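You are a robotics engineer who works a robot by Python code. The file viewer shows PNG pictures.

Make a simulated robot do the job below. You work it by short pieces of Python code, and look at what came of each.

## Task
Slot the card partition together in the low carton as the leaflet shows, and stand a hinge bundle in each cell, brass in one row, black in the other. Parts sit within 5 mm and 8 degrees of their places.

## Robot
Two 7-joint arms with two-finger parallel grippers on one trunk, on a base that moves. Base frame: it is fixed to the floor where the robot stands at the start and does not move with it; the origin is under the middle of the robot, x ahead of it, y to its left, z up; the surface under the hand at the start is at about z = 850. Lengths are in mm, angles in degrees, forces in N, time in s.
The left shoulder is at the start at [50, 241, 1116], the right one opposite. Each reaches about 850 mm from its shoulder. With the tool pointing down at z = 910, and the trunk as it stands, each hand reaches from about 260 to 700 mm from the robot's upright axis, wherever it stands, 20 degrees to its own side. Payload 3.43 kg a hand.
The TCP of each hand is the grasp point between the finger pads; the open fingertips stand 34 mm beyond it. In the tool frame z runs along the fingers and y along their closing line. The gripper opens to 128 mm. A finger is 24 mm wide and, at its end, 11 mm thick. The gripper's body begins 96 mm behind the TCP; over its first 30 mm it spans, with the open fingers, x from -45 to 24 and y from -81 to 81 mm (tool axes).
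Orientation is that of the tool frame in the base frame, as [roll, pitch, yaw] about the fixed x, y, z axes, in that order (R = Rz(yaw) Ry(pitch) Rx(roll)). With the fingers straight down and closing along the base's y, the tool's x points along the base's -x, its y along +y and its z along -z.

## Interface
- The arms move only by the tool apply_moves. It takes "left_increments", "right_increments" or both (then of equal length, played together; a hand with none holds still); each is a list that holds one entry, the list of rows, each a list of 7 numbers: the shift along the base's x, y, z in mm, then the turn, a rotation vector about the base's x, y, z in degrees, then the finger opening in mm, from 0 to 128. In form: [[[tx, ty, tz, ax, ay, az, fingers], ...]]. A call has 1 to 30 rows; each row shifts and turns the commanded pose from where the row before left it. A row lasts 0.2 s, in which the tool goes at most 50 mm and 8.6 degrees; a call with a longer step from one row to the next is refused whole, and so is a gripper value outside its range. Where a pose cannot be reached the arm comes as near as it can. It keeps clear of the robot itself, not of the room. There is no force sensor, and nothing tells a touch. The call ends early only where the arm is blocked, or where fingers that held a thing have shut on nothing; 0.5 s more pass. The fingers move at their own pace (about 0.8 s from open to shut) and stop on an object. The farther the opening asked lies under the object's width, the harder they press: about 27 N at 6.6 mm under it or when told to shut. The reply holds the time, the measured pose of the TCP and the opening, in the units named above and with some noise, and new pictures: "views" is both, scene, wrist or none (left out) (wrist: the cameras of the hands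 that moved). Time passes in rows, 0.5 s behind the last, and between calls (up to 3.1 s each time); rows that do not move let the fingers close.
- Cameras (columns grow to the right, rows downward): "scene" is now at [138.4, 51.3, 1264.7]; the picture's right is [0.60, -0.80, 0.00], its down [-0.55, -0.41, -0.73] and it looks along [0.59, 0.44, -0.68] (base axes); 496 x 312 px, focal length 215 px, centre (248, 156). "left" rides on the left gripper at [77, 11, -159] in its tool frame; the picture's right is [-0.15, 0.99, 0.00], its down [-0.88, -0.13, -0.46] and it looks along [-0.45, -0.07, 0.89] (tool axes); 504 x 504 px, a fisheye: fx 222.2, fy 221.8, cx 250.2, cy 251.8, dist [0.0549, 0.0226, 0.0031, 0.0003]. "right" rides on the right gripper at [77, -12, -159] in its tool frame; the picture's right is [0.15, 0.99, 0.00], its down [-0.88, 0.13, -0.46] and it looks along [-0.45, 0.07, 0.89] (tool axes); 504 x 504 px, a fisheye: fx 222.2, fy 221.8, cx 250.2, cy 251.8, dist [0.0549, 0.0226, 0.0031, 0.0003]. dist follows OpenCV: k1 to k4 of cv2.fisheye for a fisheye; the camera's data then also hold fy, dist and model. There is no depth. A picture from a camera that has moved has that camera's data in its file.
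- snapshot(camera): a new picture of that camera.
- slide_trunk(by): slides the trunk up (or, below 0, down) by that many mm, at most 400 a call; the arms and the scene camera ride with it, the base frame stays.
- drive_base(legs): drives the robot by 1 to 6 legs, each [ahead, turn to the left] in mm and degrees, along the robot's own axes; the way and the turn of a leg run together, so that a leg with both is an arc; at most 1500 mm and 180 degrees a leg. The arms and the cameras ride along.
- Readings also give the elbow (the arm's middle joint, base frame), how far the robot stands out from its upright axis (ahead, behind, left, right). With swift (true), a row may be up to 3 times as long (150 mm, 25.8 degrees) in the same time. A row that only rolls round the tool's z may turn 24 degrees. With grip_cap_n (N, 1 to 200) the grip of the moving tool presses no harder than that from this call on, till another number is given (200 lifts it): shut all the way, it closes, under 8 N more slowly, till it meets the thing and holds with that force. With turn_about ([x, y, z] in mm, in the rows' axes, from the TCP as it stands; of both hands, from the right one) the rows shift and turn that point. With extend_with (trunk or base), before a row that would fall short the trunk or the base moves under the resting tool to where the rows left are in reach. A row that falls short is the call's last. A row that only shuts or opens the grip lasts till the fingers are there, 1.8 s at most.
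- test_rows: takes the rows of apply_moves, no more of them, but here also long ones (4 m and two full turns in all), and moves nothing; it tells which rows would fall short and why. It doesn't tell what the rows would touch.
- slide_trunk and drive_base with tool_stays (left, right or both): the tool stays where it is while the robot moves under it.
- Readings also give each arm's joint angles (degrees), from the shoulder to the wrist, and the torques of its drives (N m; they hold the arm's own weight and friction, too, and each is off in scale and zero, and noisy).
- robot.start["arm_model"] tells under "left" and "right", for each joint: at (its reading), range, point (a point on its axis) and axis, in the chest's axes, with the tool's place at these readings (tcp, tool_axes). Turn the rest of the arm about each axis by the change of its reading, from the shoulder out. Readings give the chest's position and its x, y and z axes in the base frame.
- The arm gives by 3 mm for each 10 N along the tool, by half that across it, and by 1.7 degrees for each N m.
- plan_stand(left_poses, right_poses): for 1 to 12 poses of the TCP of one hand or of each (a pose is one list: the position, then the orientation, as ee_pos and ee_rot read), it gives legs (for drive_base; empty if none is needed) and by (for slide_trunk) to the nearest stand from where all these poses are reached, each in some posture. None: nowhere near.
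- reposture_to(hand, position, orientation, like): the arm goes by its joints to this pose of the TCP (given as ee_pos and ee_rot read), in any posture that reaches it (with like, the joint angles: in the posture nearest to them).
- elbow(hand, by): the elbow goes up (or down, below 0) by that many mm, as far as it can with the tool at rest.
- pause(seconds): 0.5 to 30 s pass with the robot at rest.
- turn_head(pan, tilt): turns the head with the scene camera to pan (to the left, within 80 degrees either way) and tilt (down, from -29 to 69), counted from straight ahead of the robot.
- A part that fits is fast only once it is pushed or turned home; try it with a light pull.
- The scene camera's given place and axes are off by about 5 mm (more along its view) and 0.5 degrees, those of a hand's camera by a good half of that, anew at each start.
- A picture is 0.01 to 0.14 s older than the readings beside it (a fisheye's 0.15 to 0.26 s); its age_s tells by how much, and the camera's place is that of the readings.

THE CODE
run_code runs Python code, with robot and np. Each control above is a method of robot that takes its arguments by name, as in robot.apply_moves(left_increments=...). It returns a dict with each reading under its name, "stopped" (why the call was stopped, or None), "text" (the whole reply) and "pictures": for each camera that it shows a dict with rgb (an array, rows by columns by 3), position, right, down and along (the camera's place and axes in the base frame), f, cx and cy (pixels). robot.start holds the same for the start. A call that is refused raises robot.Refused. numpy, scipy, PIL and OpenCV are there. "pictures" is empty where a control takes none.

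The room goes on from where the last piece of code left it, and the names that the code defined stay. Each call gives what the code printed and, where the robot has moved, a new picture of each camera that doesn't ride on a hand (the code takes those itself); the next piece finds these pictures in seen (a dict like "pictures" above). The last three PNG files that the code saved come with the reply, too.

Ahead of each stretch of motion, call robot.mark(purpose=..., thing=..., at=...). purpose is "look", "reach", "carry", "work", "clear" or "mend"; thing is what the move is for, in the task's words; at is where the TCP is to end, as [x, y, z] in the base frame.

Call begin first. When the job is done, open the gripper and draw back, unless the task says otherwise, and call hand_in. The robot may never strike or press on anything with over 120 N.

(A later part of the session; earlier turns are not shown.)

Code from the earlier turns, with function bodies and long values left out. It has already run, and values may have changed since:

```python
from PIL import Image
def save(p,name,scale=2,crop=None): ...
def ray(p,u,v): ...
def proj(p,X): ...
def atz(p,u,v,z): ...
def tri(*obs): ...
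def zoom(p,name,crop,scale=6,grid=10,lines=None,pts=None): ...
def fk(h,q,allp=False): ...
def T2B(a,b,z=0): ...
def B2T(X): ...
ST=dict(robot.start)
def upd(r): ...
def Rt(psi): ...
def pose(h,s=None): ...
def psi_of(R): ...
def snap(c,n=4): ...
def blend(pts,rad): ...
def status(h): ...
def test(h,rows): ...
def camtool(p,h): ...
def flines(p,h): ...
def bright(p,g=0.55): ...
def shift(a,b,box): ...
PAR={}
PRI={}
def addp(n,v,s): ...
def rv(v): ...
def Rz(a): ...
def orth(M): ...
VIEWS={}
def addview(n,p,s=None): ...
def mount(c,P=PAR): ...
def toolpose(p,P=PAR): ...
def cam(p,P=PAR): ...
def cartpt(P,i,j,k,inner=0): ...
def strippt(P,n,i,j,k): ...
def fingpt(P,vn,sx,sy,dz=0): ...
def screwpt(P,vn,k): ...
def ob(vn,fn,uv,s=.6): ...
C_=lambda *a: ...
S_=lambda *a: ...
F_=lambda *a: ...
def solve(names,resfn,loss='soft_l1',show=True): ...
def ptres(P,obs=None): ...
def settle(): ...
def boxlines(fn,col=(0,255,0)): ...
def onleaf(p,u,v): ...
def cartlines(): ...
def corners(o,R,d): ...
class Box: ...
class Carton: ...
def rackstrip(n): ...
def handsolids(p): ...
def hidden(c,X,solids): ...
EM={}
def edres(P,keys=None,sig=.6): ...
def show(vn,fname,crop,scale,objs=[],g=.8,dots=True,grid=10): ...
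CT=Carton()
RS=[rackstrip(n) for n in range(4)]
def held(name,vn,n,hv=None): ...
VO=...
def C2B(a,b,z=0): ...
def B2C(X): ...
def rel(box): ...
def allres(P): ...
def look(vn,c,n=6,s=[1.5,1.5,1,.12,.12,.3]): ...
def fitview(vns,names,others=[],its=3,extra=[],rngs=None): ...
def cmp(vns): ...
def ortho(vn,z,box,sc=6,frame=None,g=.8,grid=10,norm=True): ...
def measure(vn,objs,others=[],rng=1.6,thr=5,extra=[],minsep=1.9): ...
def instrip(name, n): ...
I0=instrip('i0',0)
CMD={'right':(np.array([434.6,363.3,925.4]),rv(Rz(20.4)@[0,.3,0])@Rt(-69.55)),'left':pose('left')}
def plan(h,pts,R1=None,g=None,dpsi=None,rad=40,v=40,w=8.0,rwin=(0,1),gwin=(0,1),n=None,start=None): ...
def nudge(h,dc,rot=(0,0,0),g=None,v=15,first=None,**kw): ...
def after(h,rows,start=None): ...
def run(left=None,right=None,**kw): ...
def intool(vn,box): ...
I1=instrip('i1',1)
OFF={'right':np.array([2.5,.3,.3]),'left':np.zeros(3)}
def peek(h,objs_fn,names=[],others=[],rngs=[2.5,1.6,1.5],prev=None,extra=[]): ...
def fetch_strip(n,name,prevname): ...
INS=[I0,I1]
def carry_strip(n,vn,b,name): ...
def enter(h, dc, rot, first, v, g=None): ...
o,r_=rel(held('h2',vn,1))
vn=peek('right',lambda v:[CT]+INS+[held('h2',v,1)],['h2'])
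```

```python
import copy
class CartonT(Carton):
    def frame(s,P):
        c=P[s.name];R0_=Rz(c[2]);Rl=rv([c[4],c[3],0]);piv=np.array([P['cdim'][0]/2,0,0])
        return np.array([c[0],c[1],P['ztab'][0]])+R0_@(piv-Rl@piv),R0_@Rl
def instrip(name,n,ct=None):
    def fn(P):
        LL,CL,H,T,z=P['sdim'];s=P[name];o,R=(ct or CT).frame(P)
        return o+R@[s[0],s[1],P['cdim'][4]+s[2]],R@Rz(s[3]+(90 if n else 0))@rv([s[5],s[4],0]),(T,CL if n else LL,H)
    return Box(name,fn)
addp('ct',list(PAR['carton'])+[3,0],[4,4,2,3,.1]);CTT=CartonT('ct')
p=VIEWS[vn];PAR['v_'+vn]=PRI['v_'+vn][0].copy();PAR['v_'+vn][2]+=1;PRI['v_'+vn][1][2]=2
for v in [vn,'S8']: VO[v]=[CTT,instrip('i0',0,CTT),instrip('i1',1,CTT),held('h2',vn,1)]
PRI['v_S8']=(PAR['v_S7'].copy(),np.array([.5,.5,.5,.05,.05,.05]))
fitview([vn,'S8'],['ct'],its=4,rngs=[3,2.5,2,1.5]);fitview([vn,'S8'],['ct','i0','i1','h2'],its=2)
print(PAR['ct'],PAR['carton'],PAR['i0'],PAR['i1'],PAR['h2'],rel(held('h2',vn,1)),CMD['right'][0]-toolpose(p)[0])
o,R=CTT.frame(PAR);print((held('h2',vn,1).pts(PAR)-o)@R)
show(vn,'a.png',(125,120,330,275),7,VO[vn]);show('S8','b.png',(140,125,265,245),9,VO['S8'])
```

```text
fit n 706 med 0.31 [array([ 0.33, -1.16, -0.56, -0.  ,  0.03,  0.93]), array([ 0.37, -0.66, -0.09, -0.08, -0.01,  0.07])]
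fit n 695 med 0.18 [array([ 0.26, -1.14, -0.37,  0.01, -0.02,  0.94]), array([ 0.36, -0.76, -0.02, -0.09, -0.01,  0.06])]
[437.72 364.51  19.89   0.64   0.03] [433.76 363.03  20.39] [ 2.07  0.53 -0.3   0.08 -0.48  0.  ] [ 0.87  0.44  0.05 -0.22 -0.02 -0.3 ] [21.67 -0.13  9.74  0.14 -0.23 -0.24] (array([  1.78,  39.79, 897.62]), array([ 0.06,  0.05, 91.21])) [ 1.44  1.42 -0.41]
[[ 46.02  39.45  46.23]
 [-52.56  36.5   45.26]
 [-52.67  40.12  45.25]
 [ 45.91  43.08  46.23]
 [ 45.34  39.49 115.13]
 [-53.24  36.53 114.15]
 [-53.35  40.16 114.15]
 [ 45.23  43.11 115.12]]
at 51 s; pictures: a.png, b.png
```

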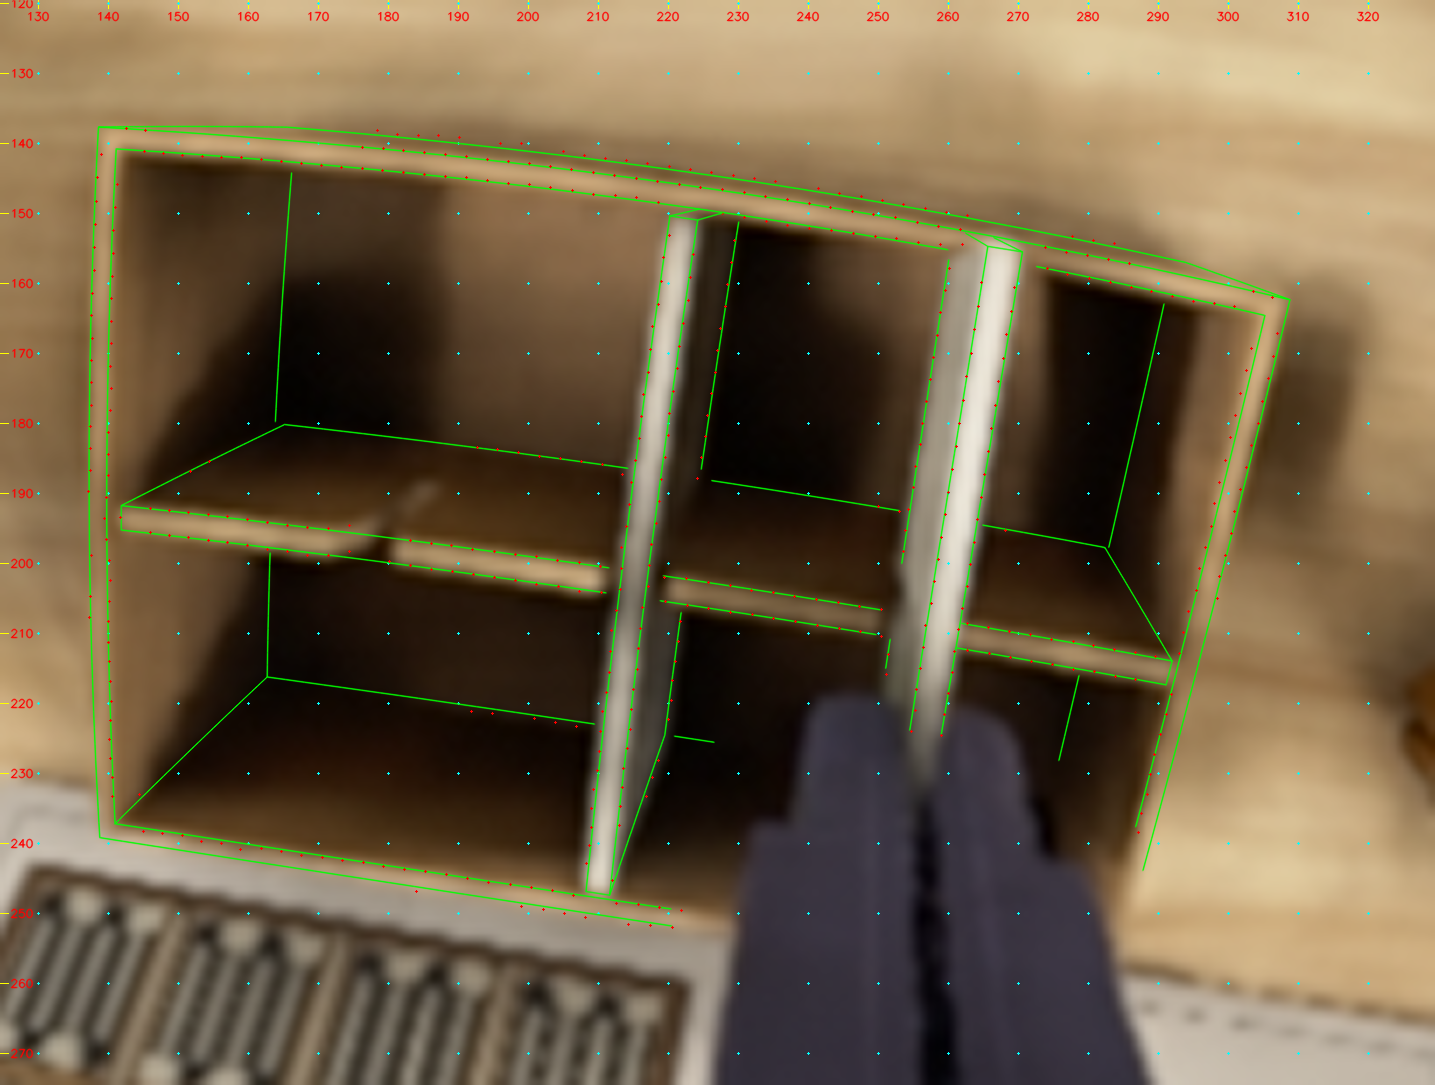

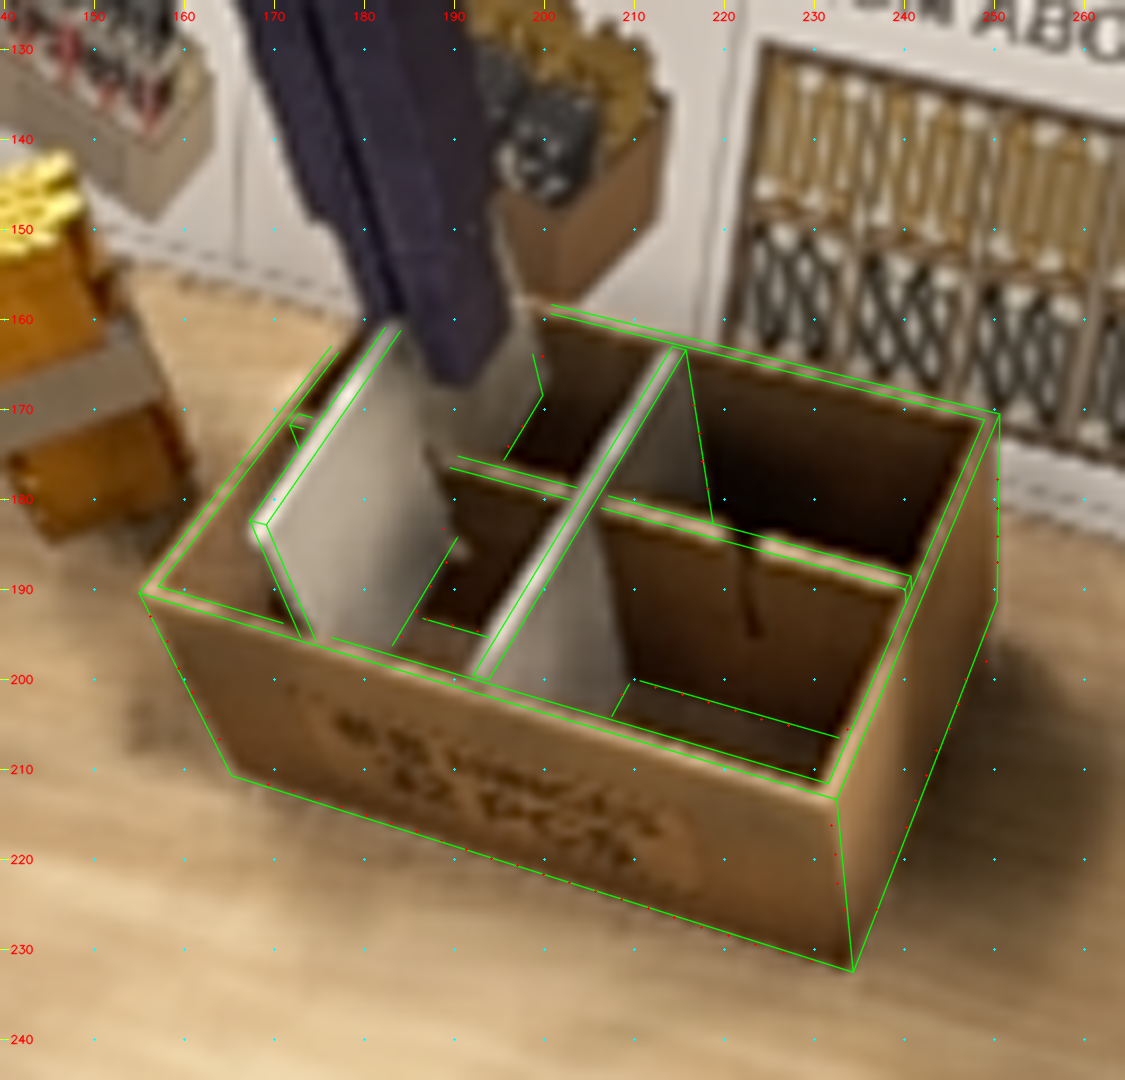

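```python
PRI['h2'][1][:]=[4,.3,4,.3,6,.5];PRI['v_'+vn][1][5]=.08
best=[]
P_=copy.deepcopy(PAR)
for t0 in [-5,-3,-1.5]:
    PAR.update(copy.deepcopy(P_));PAR['h2'][4]=t0;PAR['h2'][0]=22.5;PAR['ct'][2]=19.1;PAR['v_'+vn][5]=0.1
    fitview([vn,'S8'],['ct','i0','i1','h2'],its=3)
    print(PAR['ct'],PAR['i0'],PAR['i1'],PAR['h2'],rel(held('h2',vn,1)),CMD['right'][0]-toolpose(p)[0])
o,R=CTT.frame(PAR);print((held('h2',vn,1).pts(PAR)-o)@R)
show('S8','b.png',(155,145,225,210),14,VO['S8']);zoom(bright(VIEWS['S8'],.6),'c.png',(155,145,225,210),14)
zoom(bright(VIEWS[vn],.8),'t1.png',(240,140,285,245),10);zoom(bright(VIEWS['R17'],.8),'t2.png',(240,140,285,245),10);show(vn,'t3.png',(240,140,285,245),10,VO[vn])
Image.fromarray(np.hstack([np.array(Image.open(f)) for f in ['t2.png','t1.png','t3.png']])).save('a.png')
import os
for f in ['t1.png','t2.png','t3.png']: os.remove(f)
```

```text
fit n 682 med 0.17 [array([ 0.73, -1.27, -0.42, -0.  , -0.01,  0.47]), array([ 0.47, -0.81, -0.1 , -0.09, -0.01,  0.04])]
[437.96 364.43  19.47   0.54   0.02] [ 1.95  0.51 -0.29  0.04 -0.38  0.  ] [ 0.64  0.45  0.04 -0.24 -0.03 -0.39] [22.68 -0.02 10.85  0.15 -3.26 -0.06] (array([  4.8 ,  39.78, 896.55]), array([-2.33, -2.32, 90.54])) [ 0.97  1.55 -0.35]
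fit n 685 med 0.17 [array([ 0.73, -1.28, -0.41, -0.  , -0.02,  0.47]), array([ 0.46, -0.81, -0.1 , -0.09, -0.01,  0.04])]
[437.94 364.42  19.46   0.56   0.02] [ 1.97  0.51 -0.29  0.05 -0.4   0.  ] [ 0.64  0.45  0.04 -0.23 -0.03 -0.39] [22.68 -0.02 10.87  0.15 -3.26 -0.07] (array([  4.79,  39.8 , 896.54]), array([-2.32, -2.33, 90.55])) [ 0.97  1.55 -0.36]
fit n 634 med 0.14 [array([ 0.78, -1.27, -0.6 , -0.01,  0.02,  0.47]), array([ 0.63, -0.84, -0.11, -0.09, -0.02,  0.03])]
[438.72 364.61  19.46  -0.01   0.  ] [ 1.36  0.44 -0.25  0.04  0.13  0.  ] [ 0.56  0.48  0.04 -0.19 -0.05 -0.32] [22.41 -0.01 10.88  0.16 -3.31 -0.07] (array([  5.13,  39.78, 896.36]), array([-2.34, -2.33, 90.54])) [ 0.92  1.55 -0.18]
[[ 48.56  39.5   47.69]
 [-49.9   36.92  42.6 ]
 [-50.    40.54  42.6 ]
 [ 48.46  43.13  47.69]
 [ 45.    39.44 116.5 ]
 [-53.46  36.85 111.41]
 [-53.55  40.48 111.4 ]
 [ 44.9   43.06 116.5 ]]
at 51 s; pictures: b.png, c.png, a.png
```

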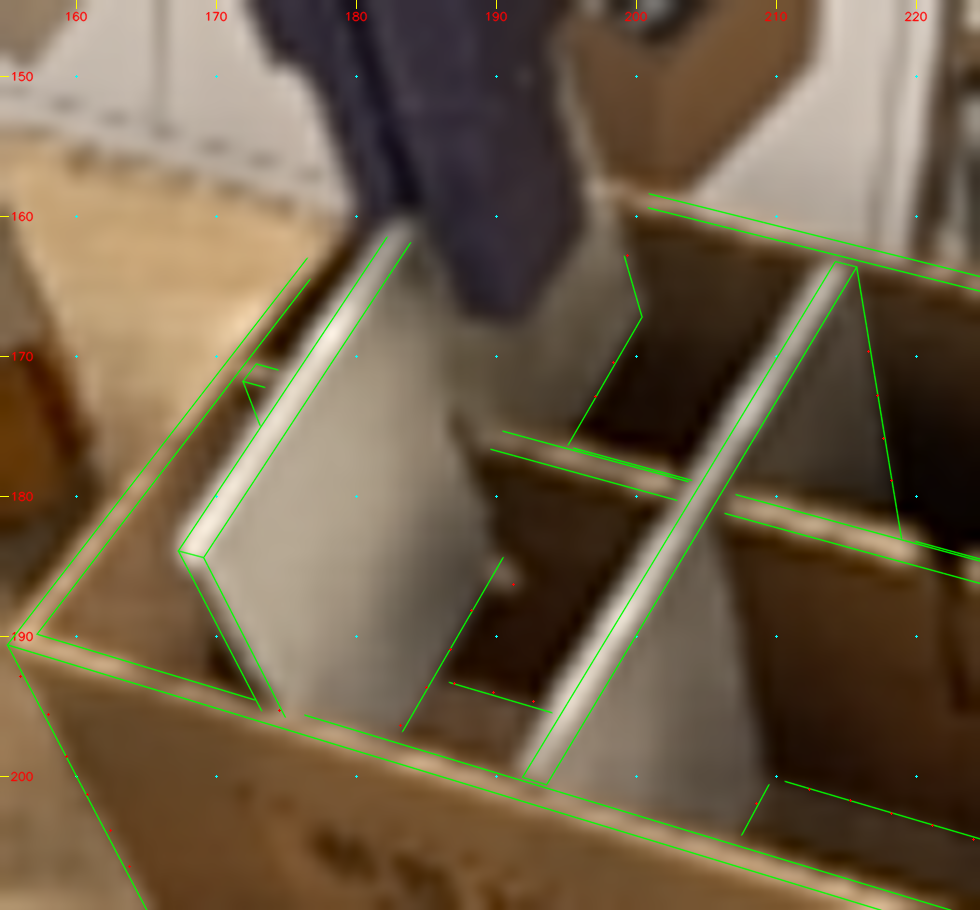

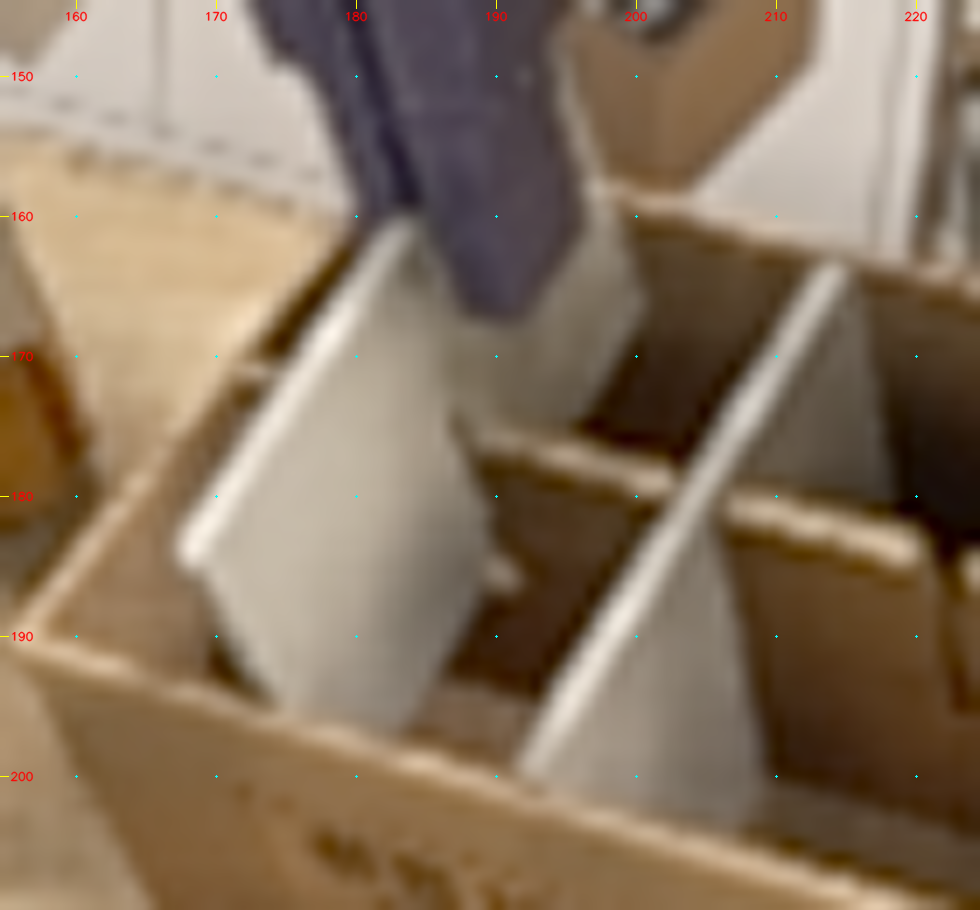

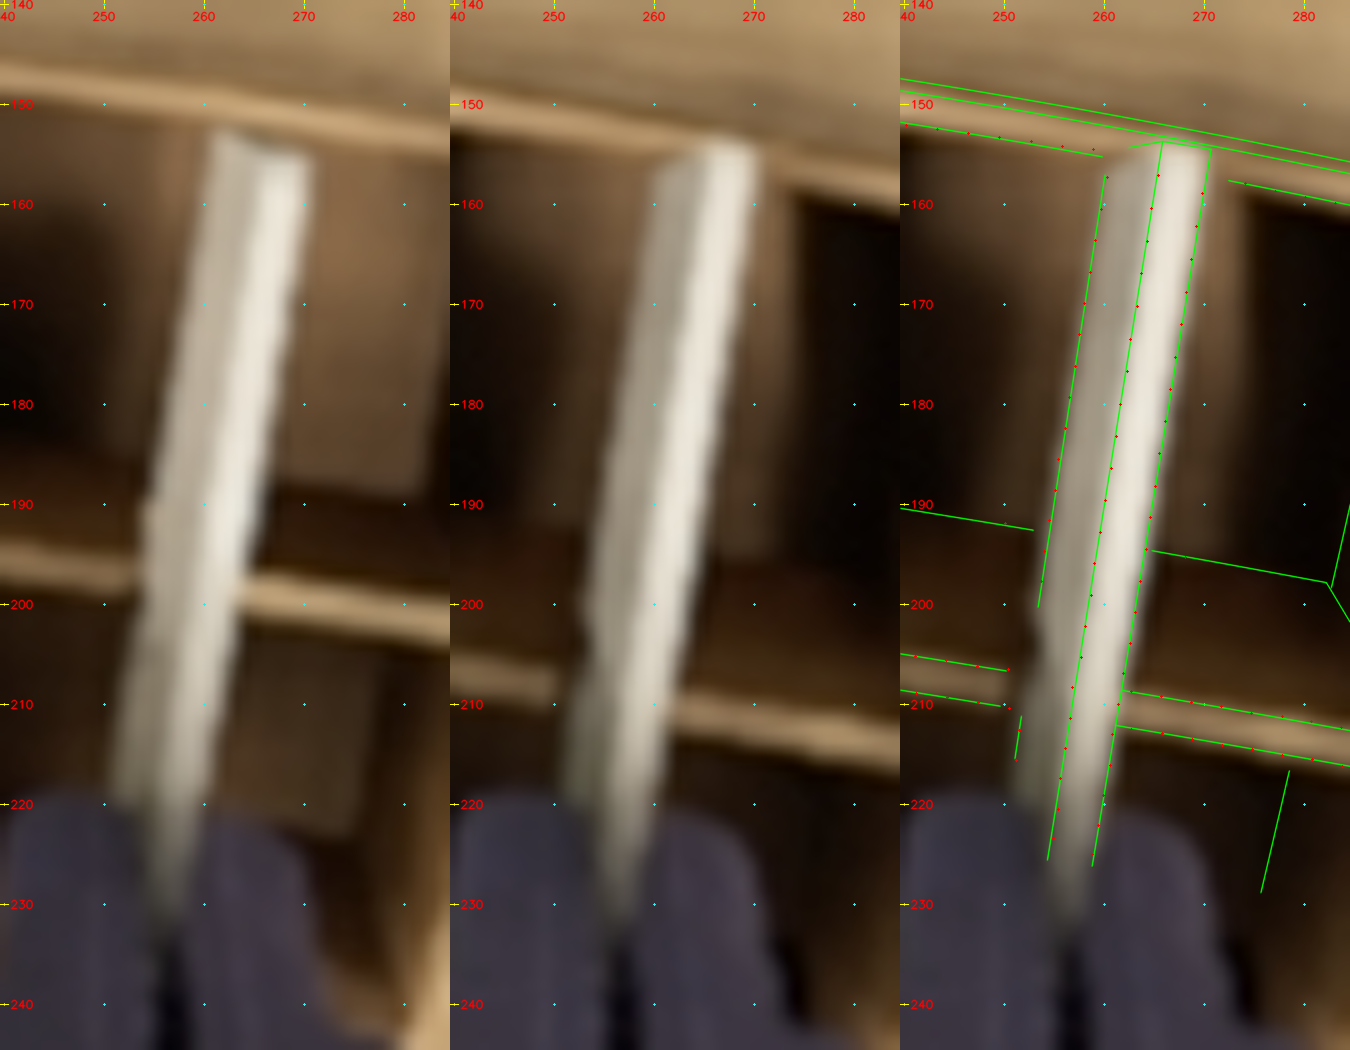

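```python
for k in [k for k in EM if k[1] in('i0','i1') or k[0] in (vn,'S8')]: EM.pop(k)
NC=[1]
def newcarton(c):
    global CT
    NC[0]+=1;n='carton%d'%NC[0];addp(n,c,[3,3,1]);CT=Carton(n)
newcarton(PAR['ct'][:3]+[0,0,-.25])
def about(h,piv,rotc,dc=(0,0,0),n=3):
    X,R=CMD[h];M=Rz(PAR[CT.name][2]);Q=rv(M@np.array(rotc,float));piv=np.array(piv)+OFF[h]
    return plan(h,[piv+Q@(X-piv)+M@np.array(dc,float)],Q@R,n=n)
robot.mark(purpose='mend',thing='second cross strip, tilted in the fingers',at=C2B(22,39.9,977).round(1).tolist())
r=run(right=about('right',C2B(0,39.9,910),[0,3.1,-1.3],[.5,0,1.5],4))
OFF['right']=np.array([1.5,1.3,0])
vn=peek('right',lambda v:[]);look('S9','scene');PAR['v_S9']=PAR['v_S8'].copy();PRI['v_S9']=PRI['v_S8']
for v in [vn,'S9']: VO[v]=[CT]+INS+[held('h2',vn,1)]
fitview([vn,'S9'],[CT.name,'i0','i1','h2'],rngs=[2.5,1.6,1.5])
print(PAR[CT.name],PAR['i0'],PAR['i1'],PAR['h2'],rel(held('h2',vn,1)))
o,R=CT.frame(PAR);print((held('h2',vn,1).pts(PAR)-o)@R)
show(vn,'a.png',(125,120,330,275),7,VO[vn]);show('S9','b.png',(140,125,265,245),9,VO['S9'])
```

```text
right t 52.1 X [446.  410.8 976.7] T [563.59 223.68 976.7 ] psi 19.50 zaxis [-2.89 -1.13] w 2.0 
   q [105.2, -8.2, -94.2, 59.6, -70.6, 92.3, -90.3] tq [12.72, 0.61, 4.71, -2.45, 0.01, 0.18, -0.03] chest [163.0, 31.6, 1116.2]
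   ee-cmd [-1.25 -0.53  0.48]
R19 cmd-fit [1.94 0.8  0.02] fit-ee [-0.39 -0.17 -0.4 ]
fit n 524 med 0.12 [array([-0.02, -1.14, -0.45, -0.01, -0.  ,  0.02]), array([ 0.34, -0.26,  0.01, -0.05, -0.01,  0.04])]
[438.66 365.87  19.12] [ 1.08  0.38 -0.23  0.06 -0.13  0.01] [ 0.29  0.53  0.02 -0.24 -0.05 -0.46] [21.73 -0.07 10.31  0.16 -4.2  -0.01] (array([  0.23,  39.92, 897.6 ]), array([-1.03, -0.69, 90.48]))
[[ 49.55  38.52  47.33]
 [-49.05  37.69  45.44]
 [-49.08  41.32  45.43]
 [ 49.52  42.15  47.31]
 [ 48.23  38.78 116.21]
 [-50.37  37.95 114.33]
 [-50.4   41.58 114.31]
 [ 48.2   42.41 116.2 ]]
at 53 s; pictures: scene, a.png, b.png
```

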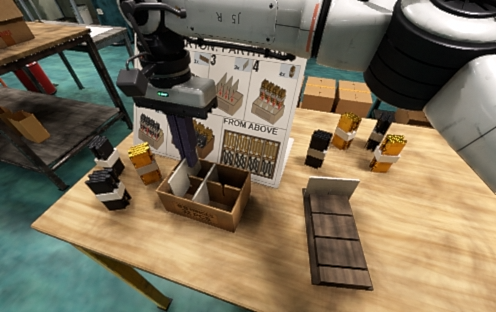

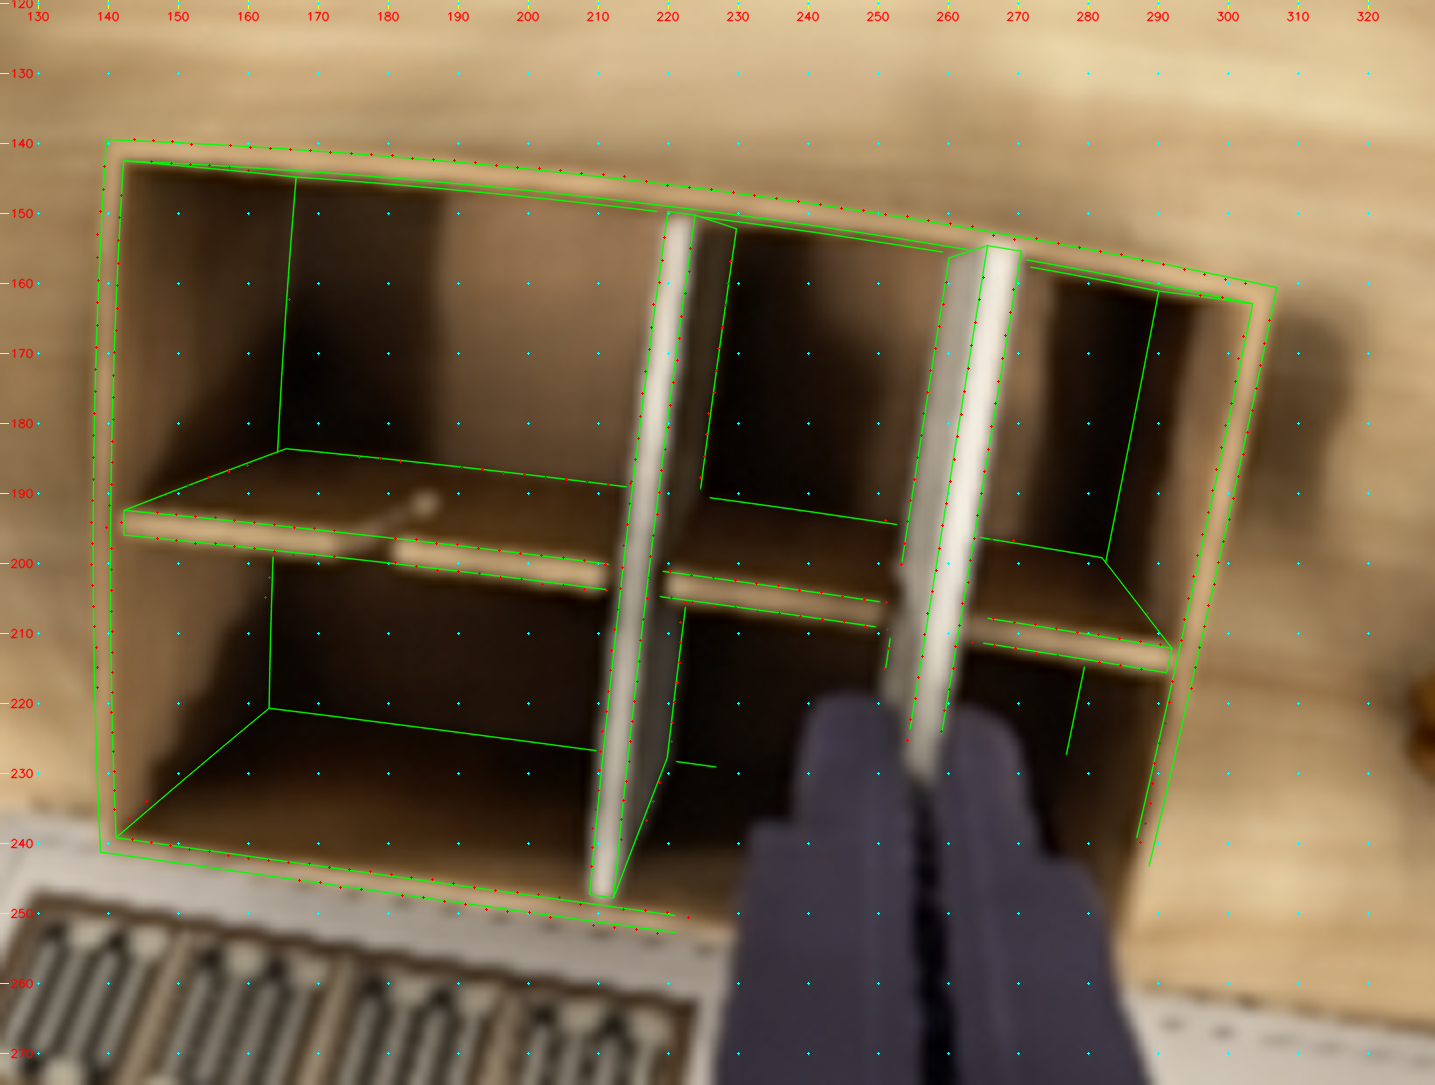

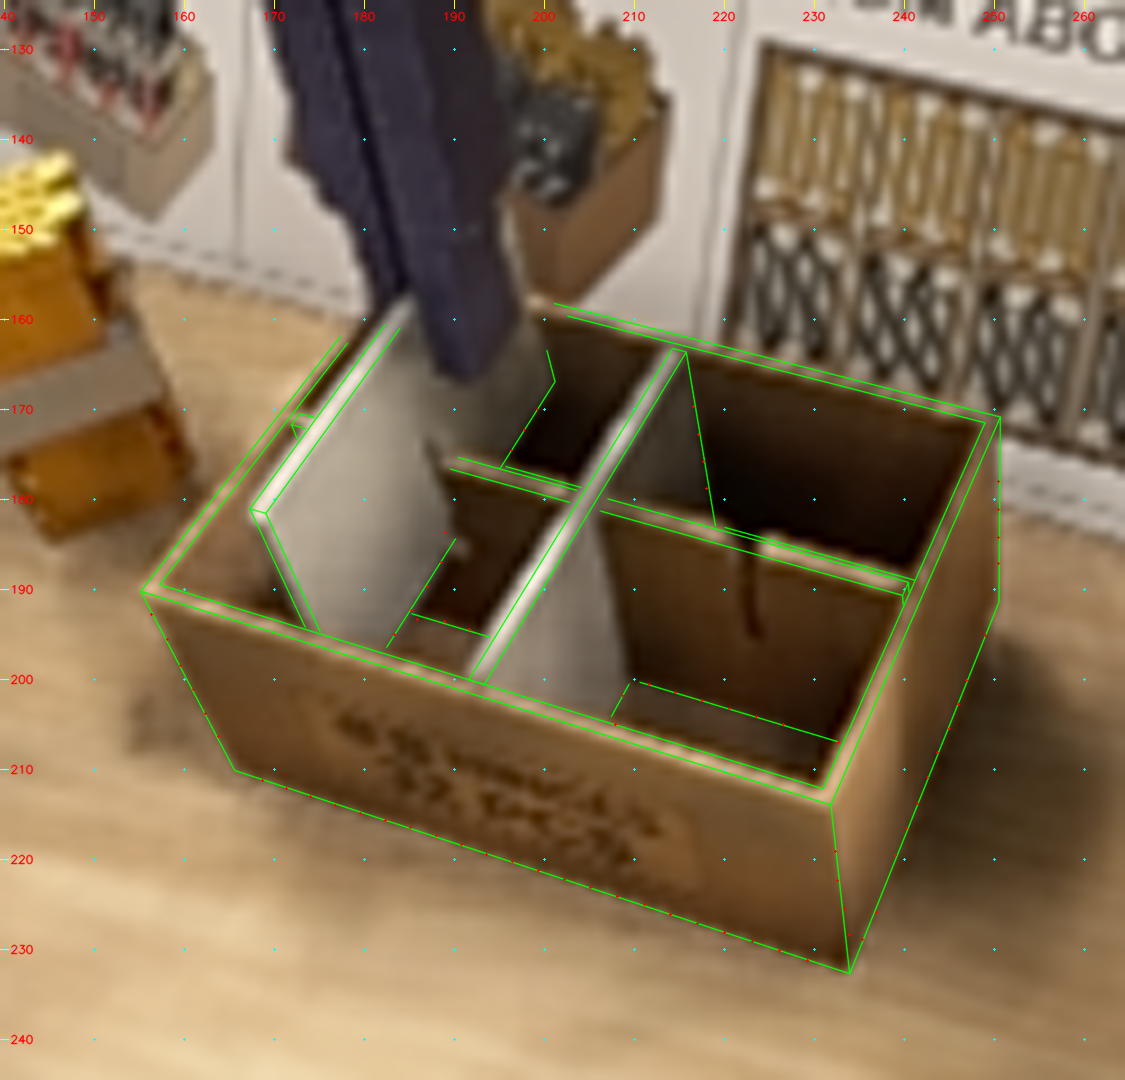

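```python
robot.mark(purpose='work',thing='second cross strip, slotted into the long strip',at=C2B(22,39.9,934).round(1).tolist())
A=about('right',C2B(0,39.9,898),[0,.9,-.4],[.2,0,-1.5],2);st=after('right',A)
r=run(right=A+plan('right',[st[0]+[0,0,-22]],v=6,start=st))
vn=peek('right',lambda v:[]);look('S10','scene');PAR['v_S10']=PAR['v_S9'].copy();PRI['v_S10']=PRI['v_S8']
for v in [vn,'S10']: VO[v]=[CT]+INS+[held('h2',vn,1)]
fitview([vn,'S10'],[CT.name,'i0','i1','h2'],rngs=[2.5,1.6,1.5])
print(PAR[CT.name],PAR['i0'],PAR['i1'],PAR['h2'],rel(held('h2',vn,1)))
show(vn,'a.png',(120,120,335,285),6,VO[vn])
```

```text
right t 54.5 X [446.6 410.8 952.8] T [564.15 223.47 952.8 ] psi 19.00 zaxis [-3.81 -1.21] w 2.0 
   q [102.8, -7.6, -95.2, 60.6, -71.5, 90.2, -89.8] tq [13.05, 1.23, 4.49, -2.03, -0.05, 0.09, 0.01] chest [162.9, 31.5, 1116.2]
   ee-cmd [-2.04 -0.85  0.42]
R20 cmd-fit [1.96 1.1  0.12] fit-ee [-0.11 -0.25 -0.65]
fit n 594 med 0.12 [array([-0.52, -0.59,  1.05,  0.02, -0.05,  0.08]), array([ 0.41, -0.24,  0.02, -0.04, -0.01,  0.04])]
[438.53 366.33  19.09] [ 0.9   0.76 -0.14 -0.15 -0.51  0.  ] [ 0.54  0.64  0.02 -0.24 -0.09 -0.48] [21.94 -0.03 11.42  0.07 -1.42 -0.08] (array([ -3.9 ,  39.67, 874.11]), array([ 2.25,  2.12, 89.93]))
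at 55 s; pictures: scene, a.png
```

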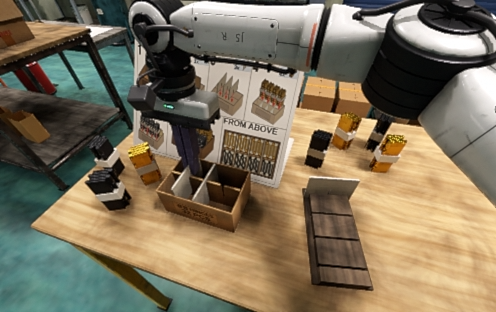

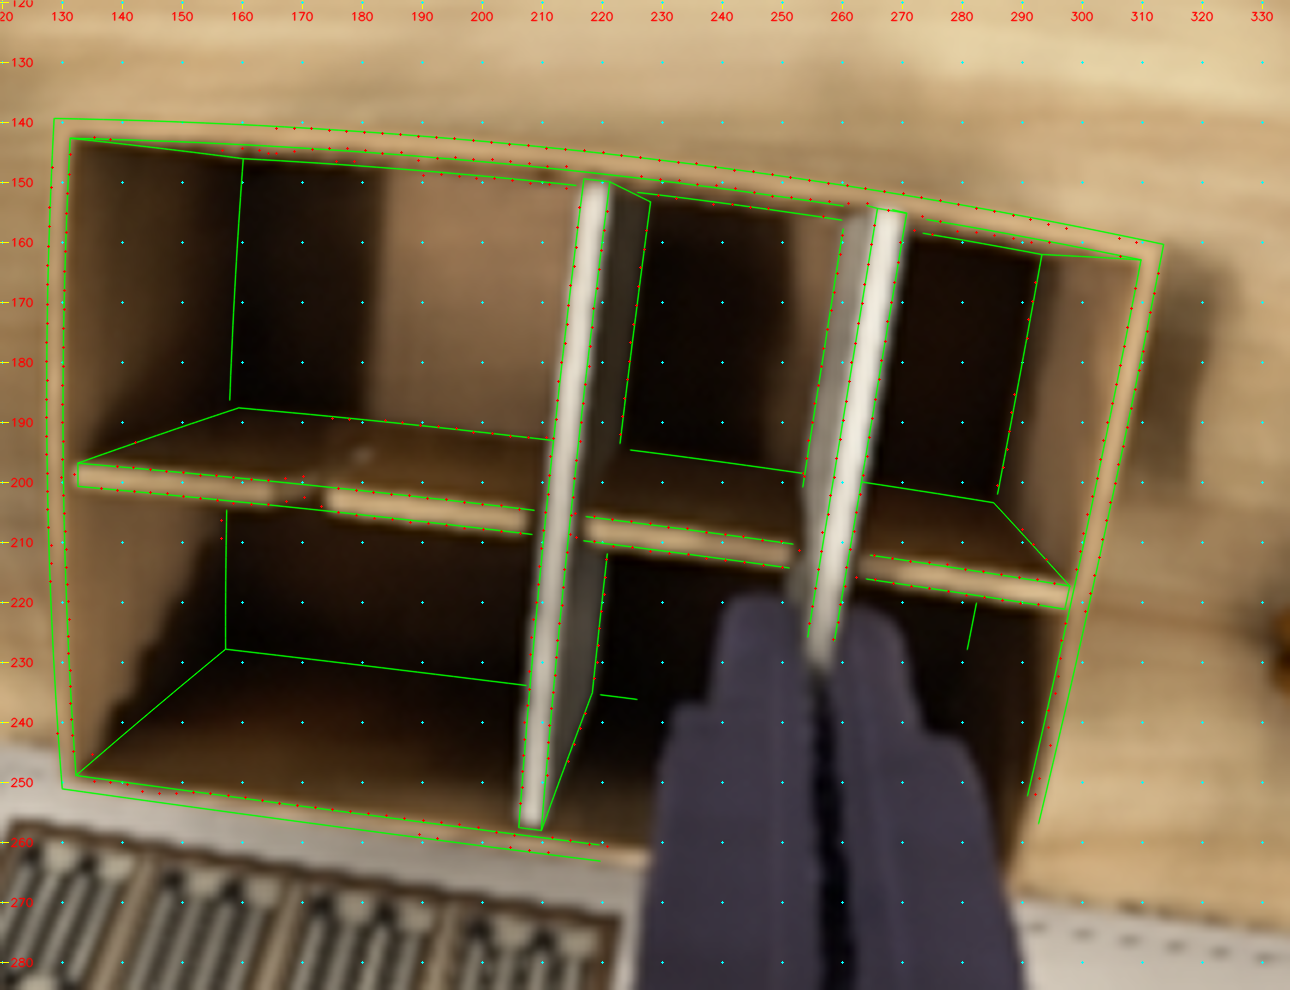

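```python
PAR['h2'][:]=[21.8,-.05,10.6,.12,-4.1,-.05]
r=run(right=nudge('right',[0,0,-20.2],v=6))
addp('i2',[0.3,39.9,0,0,0,0],[1.5,1.5,2,1.5,1.5,1]);I2=instrip('i2',1);INS=[I0,I1,I2]
vn=peek('right',lambda v:[CT]+INS,['i0','i1','i2']);print(rel(held('h2',vn,1)),[PAR[o.name] for o in INS])
show(vn,'a.png',(110,120,345,295),6,VO[vn])
```

```text
right t 56.4 X [448.2 412.7 934.2] T [566.33 224.67 934.2 ] psi 18.70 zaxis [-4.2  -1.31] w 2.0 
   q [100.9, -7.3, -96.2, 61.3, -72.5, 88.4, -89.7] tq [11.86, -0.58, 4.22, -2.2, -0.06, 0.22, -0.05] chest [162.9, 31.3, 1116.3]
   ee-cmd [-0.44  1.05  2.02]
fit n 585 med 0.13 [array([-0.26, -0.29, -0.83,  0.04, -0.  , -0.03])]
R21 cmd-fit [ 1.39  0.53 -1.44] fit-ee [-0.85 -1.67 -0.58]
(array([ -0.19,  39.69, 855.88]), array([ 0.43,  0.24, 89.85])) [array([ 0.73,  0.36, -0.19, -0.12, -0.2 ,  0.01]), array([ 0.62,  0.62,  0.02, -0.36, -0.15,  0.  ]), array([ 0.87, 39.72,  0.49, -0.29, -0.15,  0.35])]
at 57 s; pictures: scene, a.png
```

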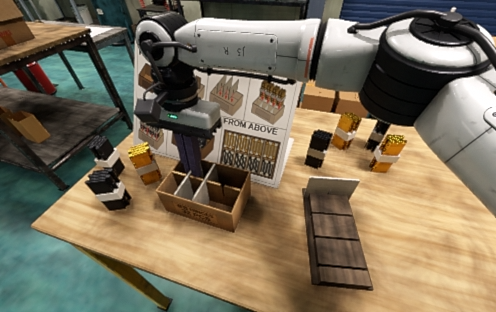

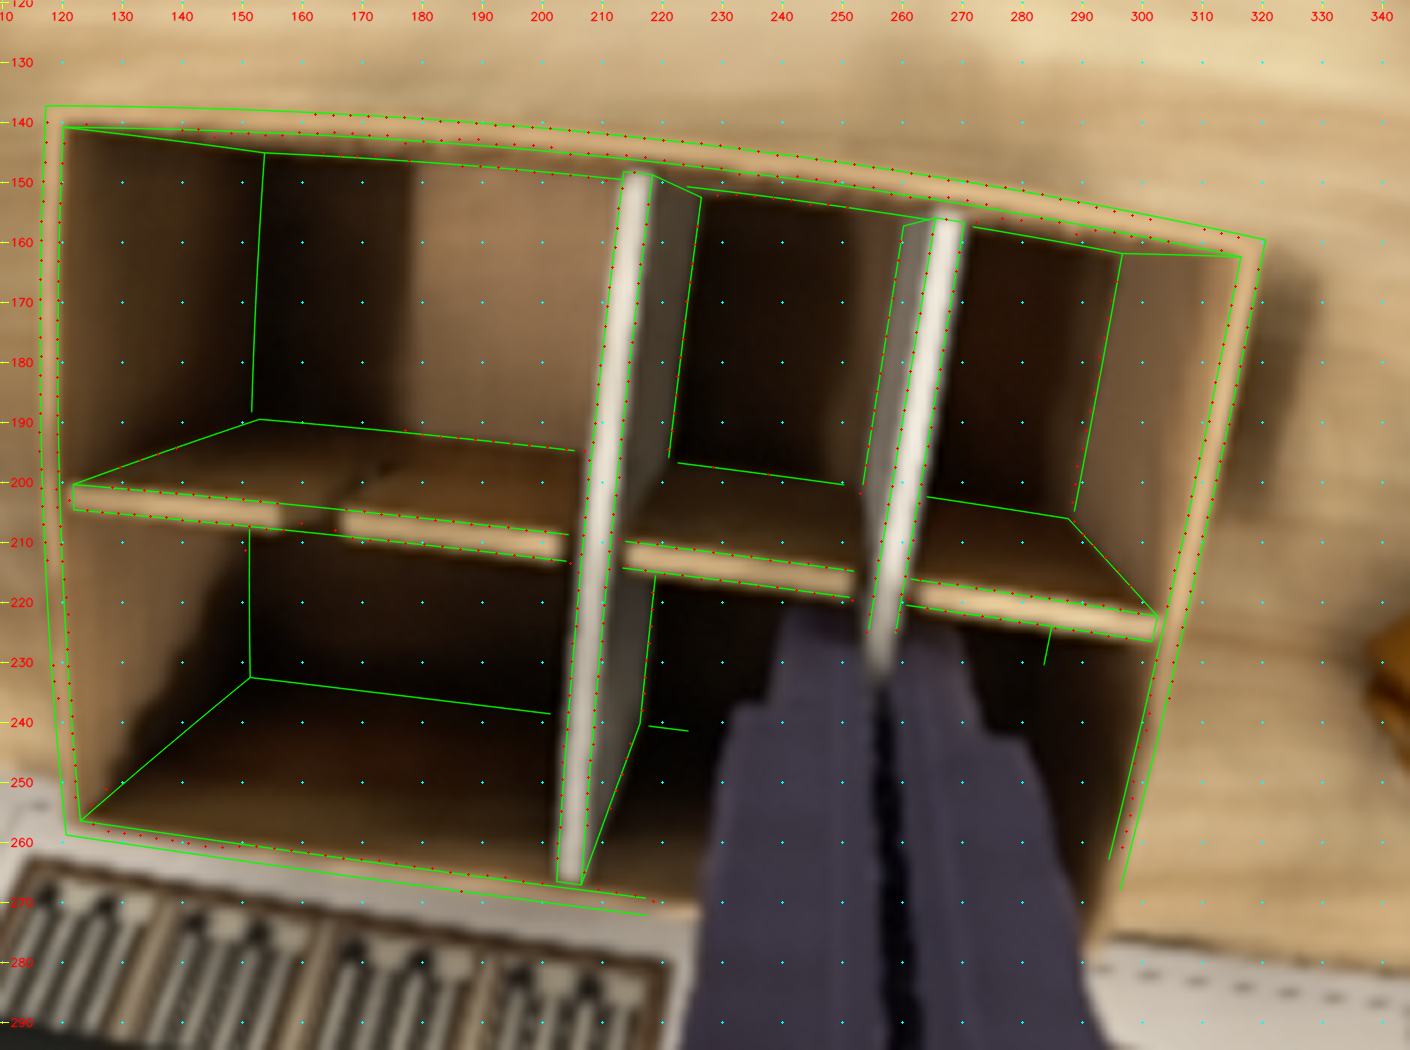

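```python
OFF['right']=np.array([2.3,.3,0])
vn=fetch_strip(3,'third cross strip of the card partition','second cross strip of the card partition')
```

```text
right t 57.7 X [449.3 410.9 931.9] T [566.71 222.59 931.9 ] psi 18.90 zaxis [-3.78 -0.98] w 16.1 
   q [100.9, -7.1, -96.3, 62.0, -72.8, 88.0, -89.3] tq [13.58, 0.18, 4.55, -1.93, -0.09, 0.05, 0.02] chest [162.9, 31.5, 1116.2]
   ee-cmd [ 0.66 -0.75 -0.28]
right t 61.5 X [612.9 142.5 937.8] T [623.26 -86.61 937.8 ] psi -57.90 zaxis [0.17 0.11] w 26.6 
   q [114.5, 49.7, -108.9, 113.9, -75.7, 84.0, -19.8] tq [9.83, -2.4, 5.27, -2.0, -0.08, 0.11, -0.01] chest [164.0, 31.3, 1117.3]
   ee-cmd [-1.6  -0.69 -0.06]
fit n 105 med 0.08 [array([-1.55,  0.02,  0.67, -0.05,  0.05,  0.05])]
R22 cmd-fit [ 3.08 -1.13 -0.37] fit-ee [-1.28  1.81 -0.07]
(array([22.21, -1.75,  8.85]), array([-0.15,  0.04, -0.27]))
at 62 s; pictures: scene, a.png, b.png
```

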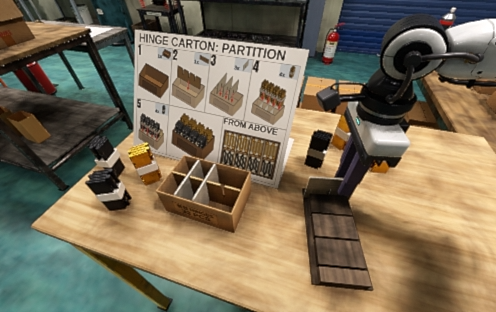

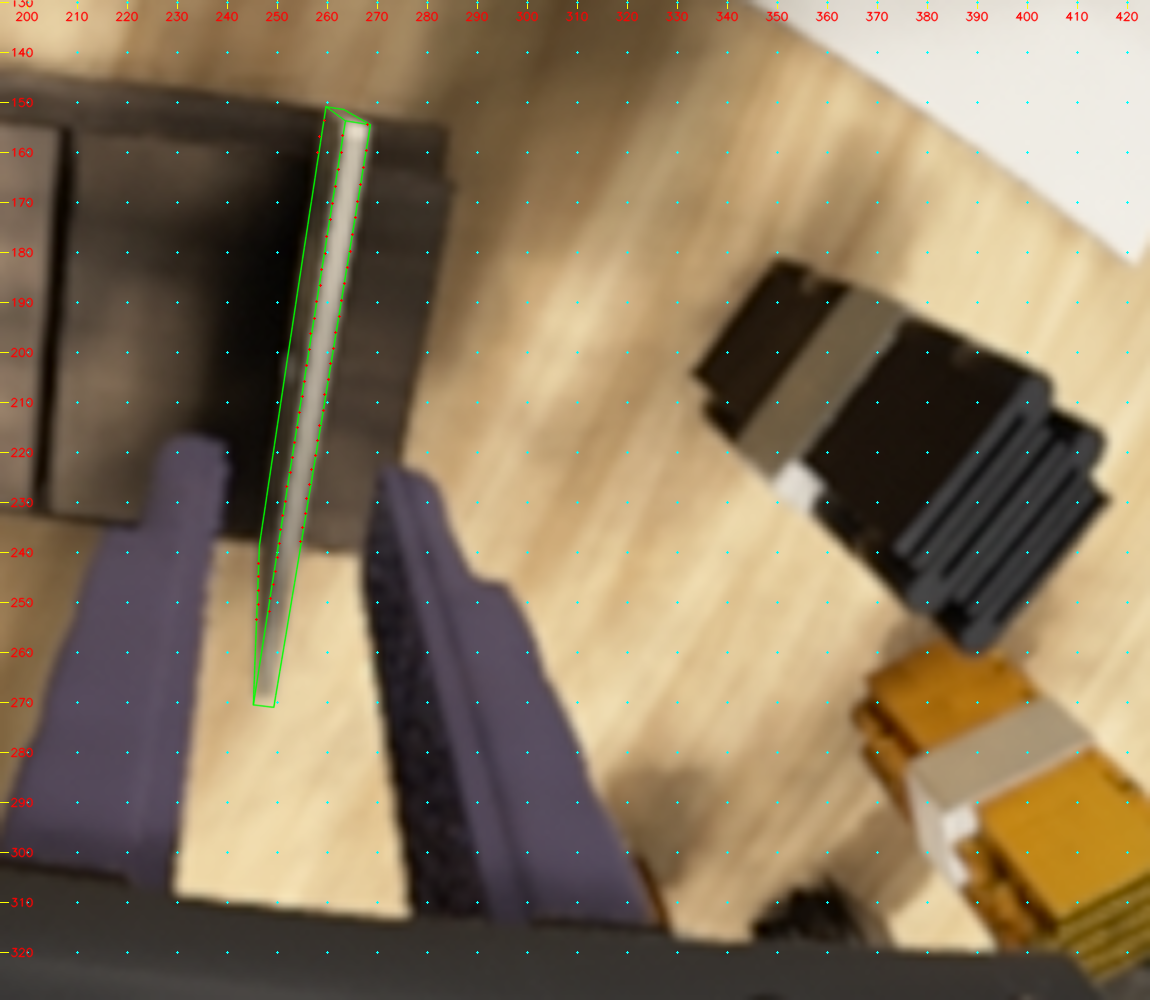

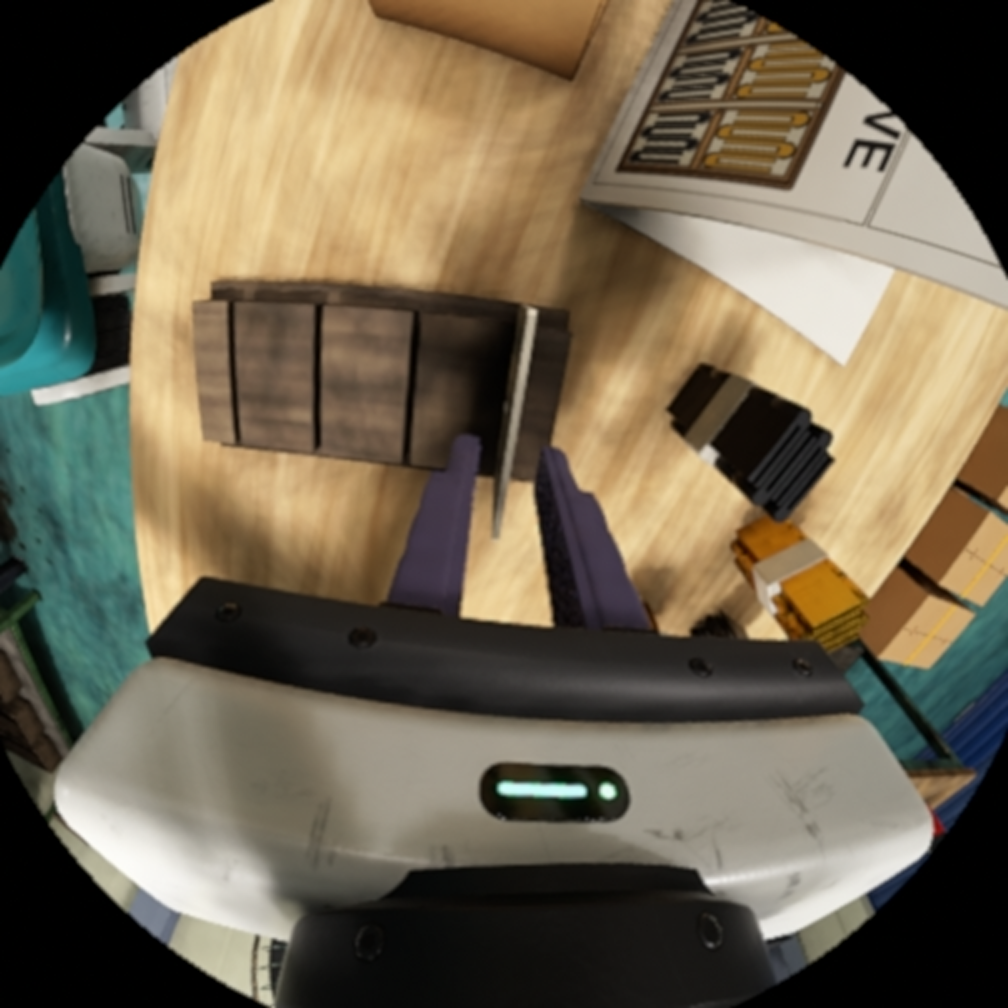

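```python
d=CMD['right'][1]@[0,-1.6,0]
run(right=[[*d.round(2).tolist(),0,0,0,14]])
OFF['right']=np.array([2.5,.4,0.3])
vn=carry_strip(3,vn,-38.7,'third cross strip of the card partition')
show(vn,'a.png',(205,125,385,275),7,VO[vn]);zoom(bright(VIEWS[vn],.8),'b.png',(245,138,290,175),20)
```

```text
right t 62.8 X [612.7 141.1 938.5] T [622.57 -87.84 938.5 ] psi -57.70 zaxis [ 0.05 -0.08] w 13.7 
   q [114.6, 49.9, -108.8, 114.4, -75.7, 84.1, -19.6] tq [9.77, -2.89, 5.24, -2.51, -0.07, 0.14, -0.04] chest [163.9, 31.3, 1117.3]
   ee-cmd [-0.45 -1.23  0.64]
right t 63.6 X [612.7 141.1 938.6] T [622.57 -87.84 938.6 ] psi -57.70 zaxis [ 0.05 -0.08] w 1.7 
   q [114.6, 49.9, -108.8, 114.4, -75.7, 84.1, -19.6] tq [9.57, -2.89, 5.28, -2.3, -0.09, 0.12, -0.01] chest [163.9, 31.3, 1117.3]
   ee-cmd [-0.45 -1.23  0.74]
right t 67.3 X [ 475.4  337.8 1007.9] T [ 564.88  145.   1007.9 ] psi 19.90 zaxis [-0.03  0.09] w 1.7 
   q [111.0, 7.3, -93.5, 82.4, -69.1, 92.0, -83.6] tq [12.54, 1.13, 5.33, -2.86, -0.12, 0.11, 0.02] chest [163.7, 32.1, 1115.6]
   ee-cmd [ 0.54  0.32 -0.15]
fit n 495 med 0.21 [array([-0.44,  0.64, -1.08,  0.07, -0.  ,  0.07])]
R23 cmd-fit [ 0.93 -0.71  0.61] fit-ee [-1.57 -0.11 -1.36]
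(array([  1.98, -38.58, 929.65]), array([-0.  ,  0.09, 90.88])) [22.2  -0.03  8.9   0.18  0.   -0.03] [array([ 1.4 ,  0.73, -0.27, -0.03, -0.57,  0.  ]), array([ 0.67,  1.2 ,  0.03, -0.08, -0.13,  0.05]), array([ 0.19, 39.66,  0.78, -0.  ,  0.21,  0.1 ])]
at 68 s; pictures: scene, a.png, b.png
```

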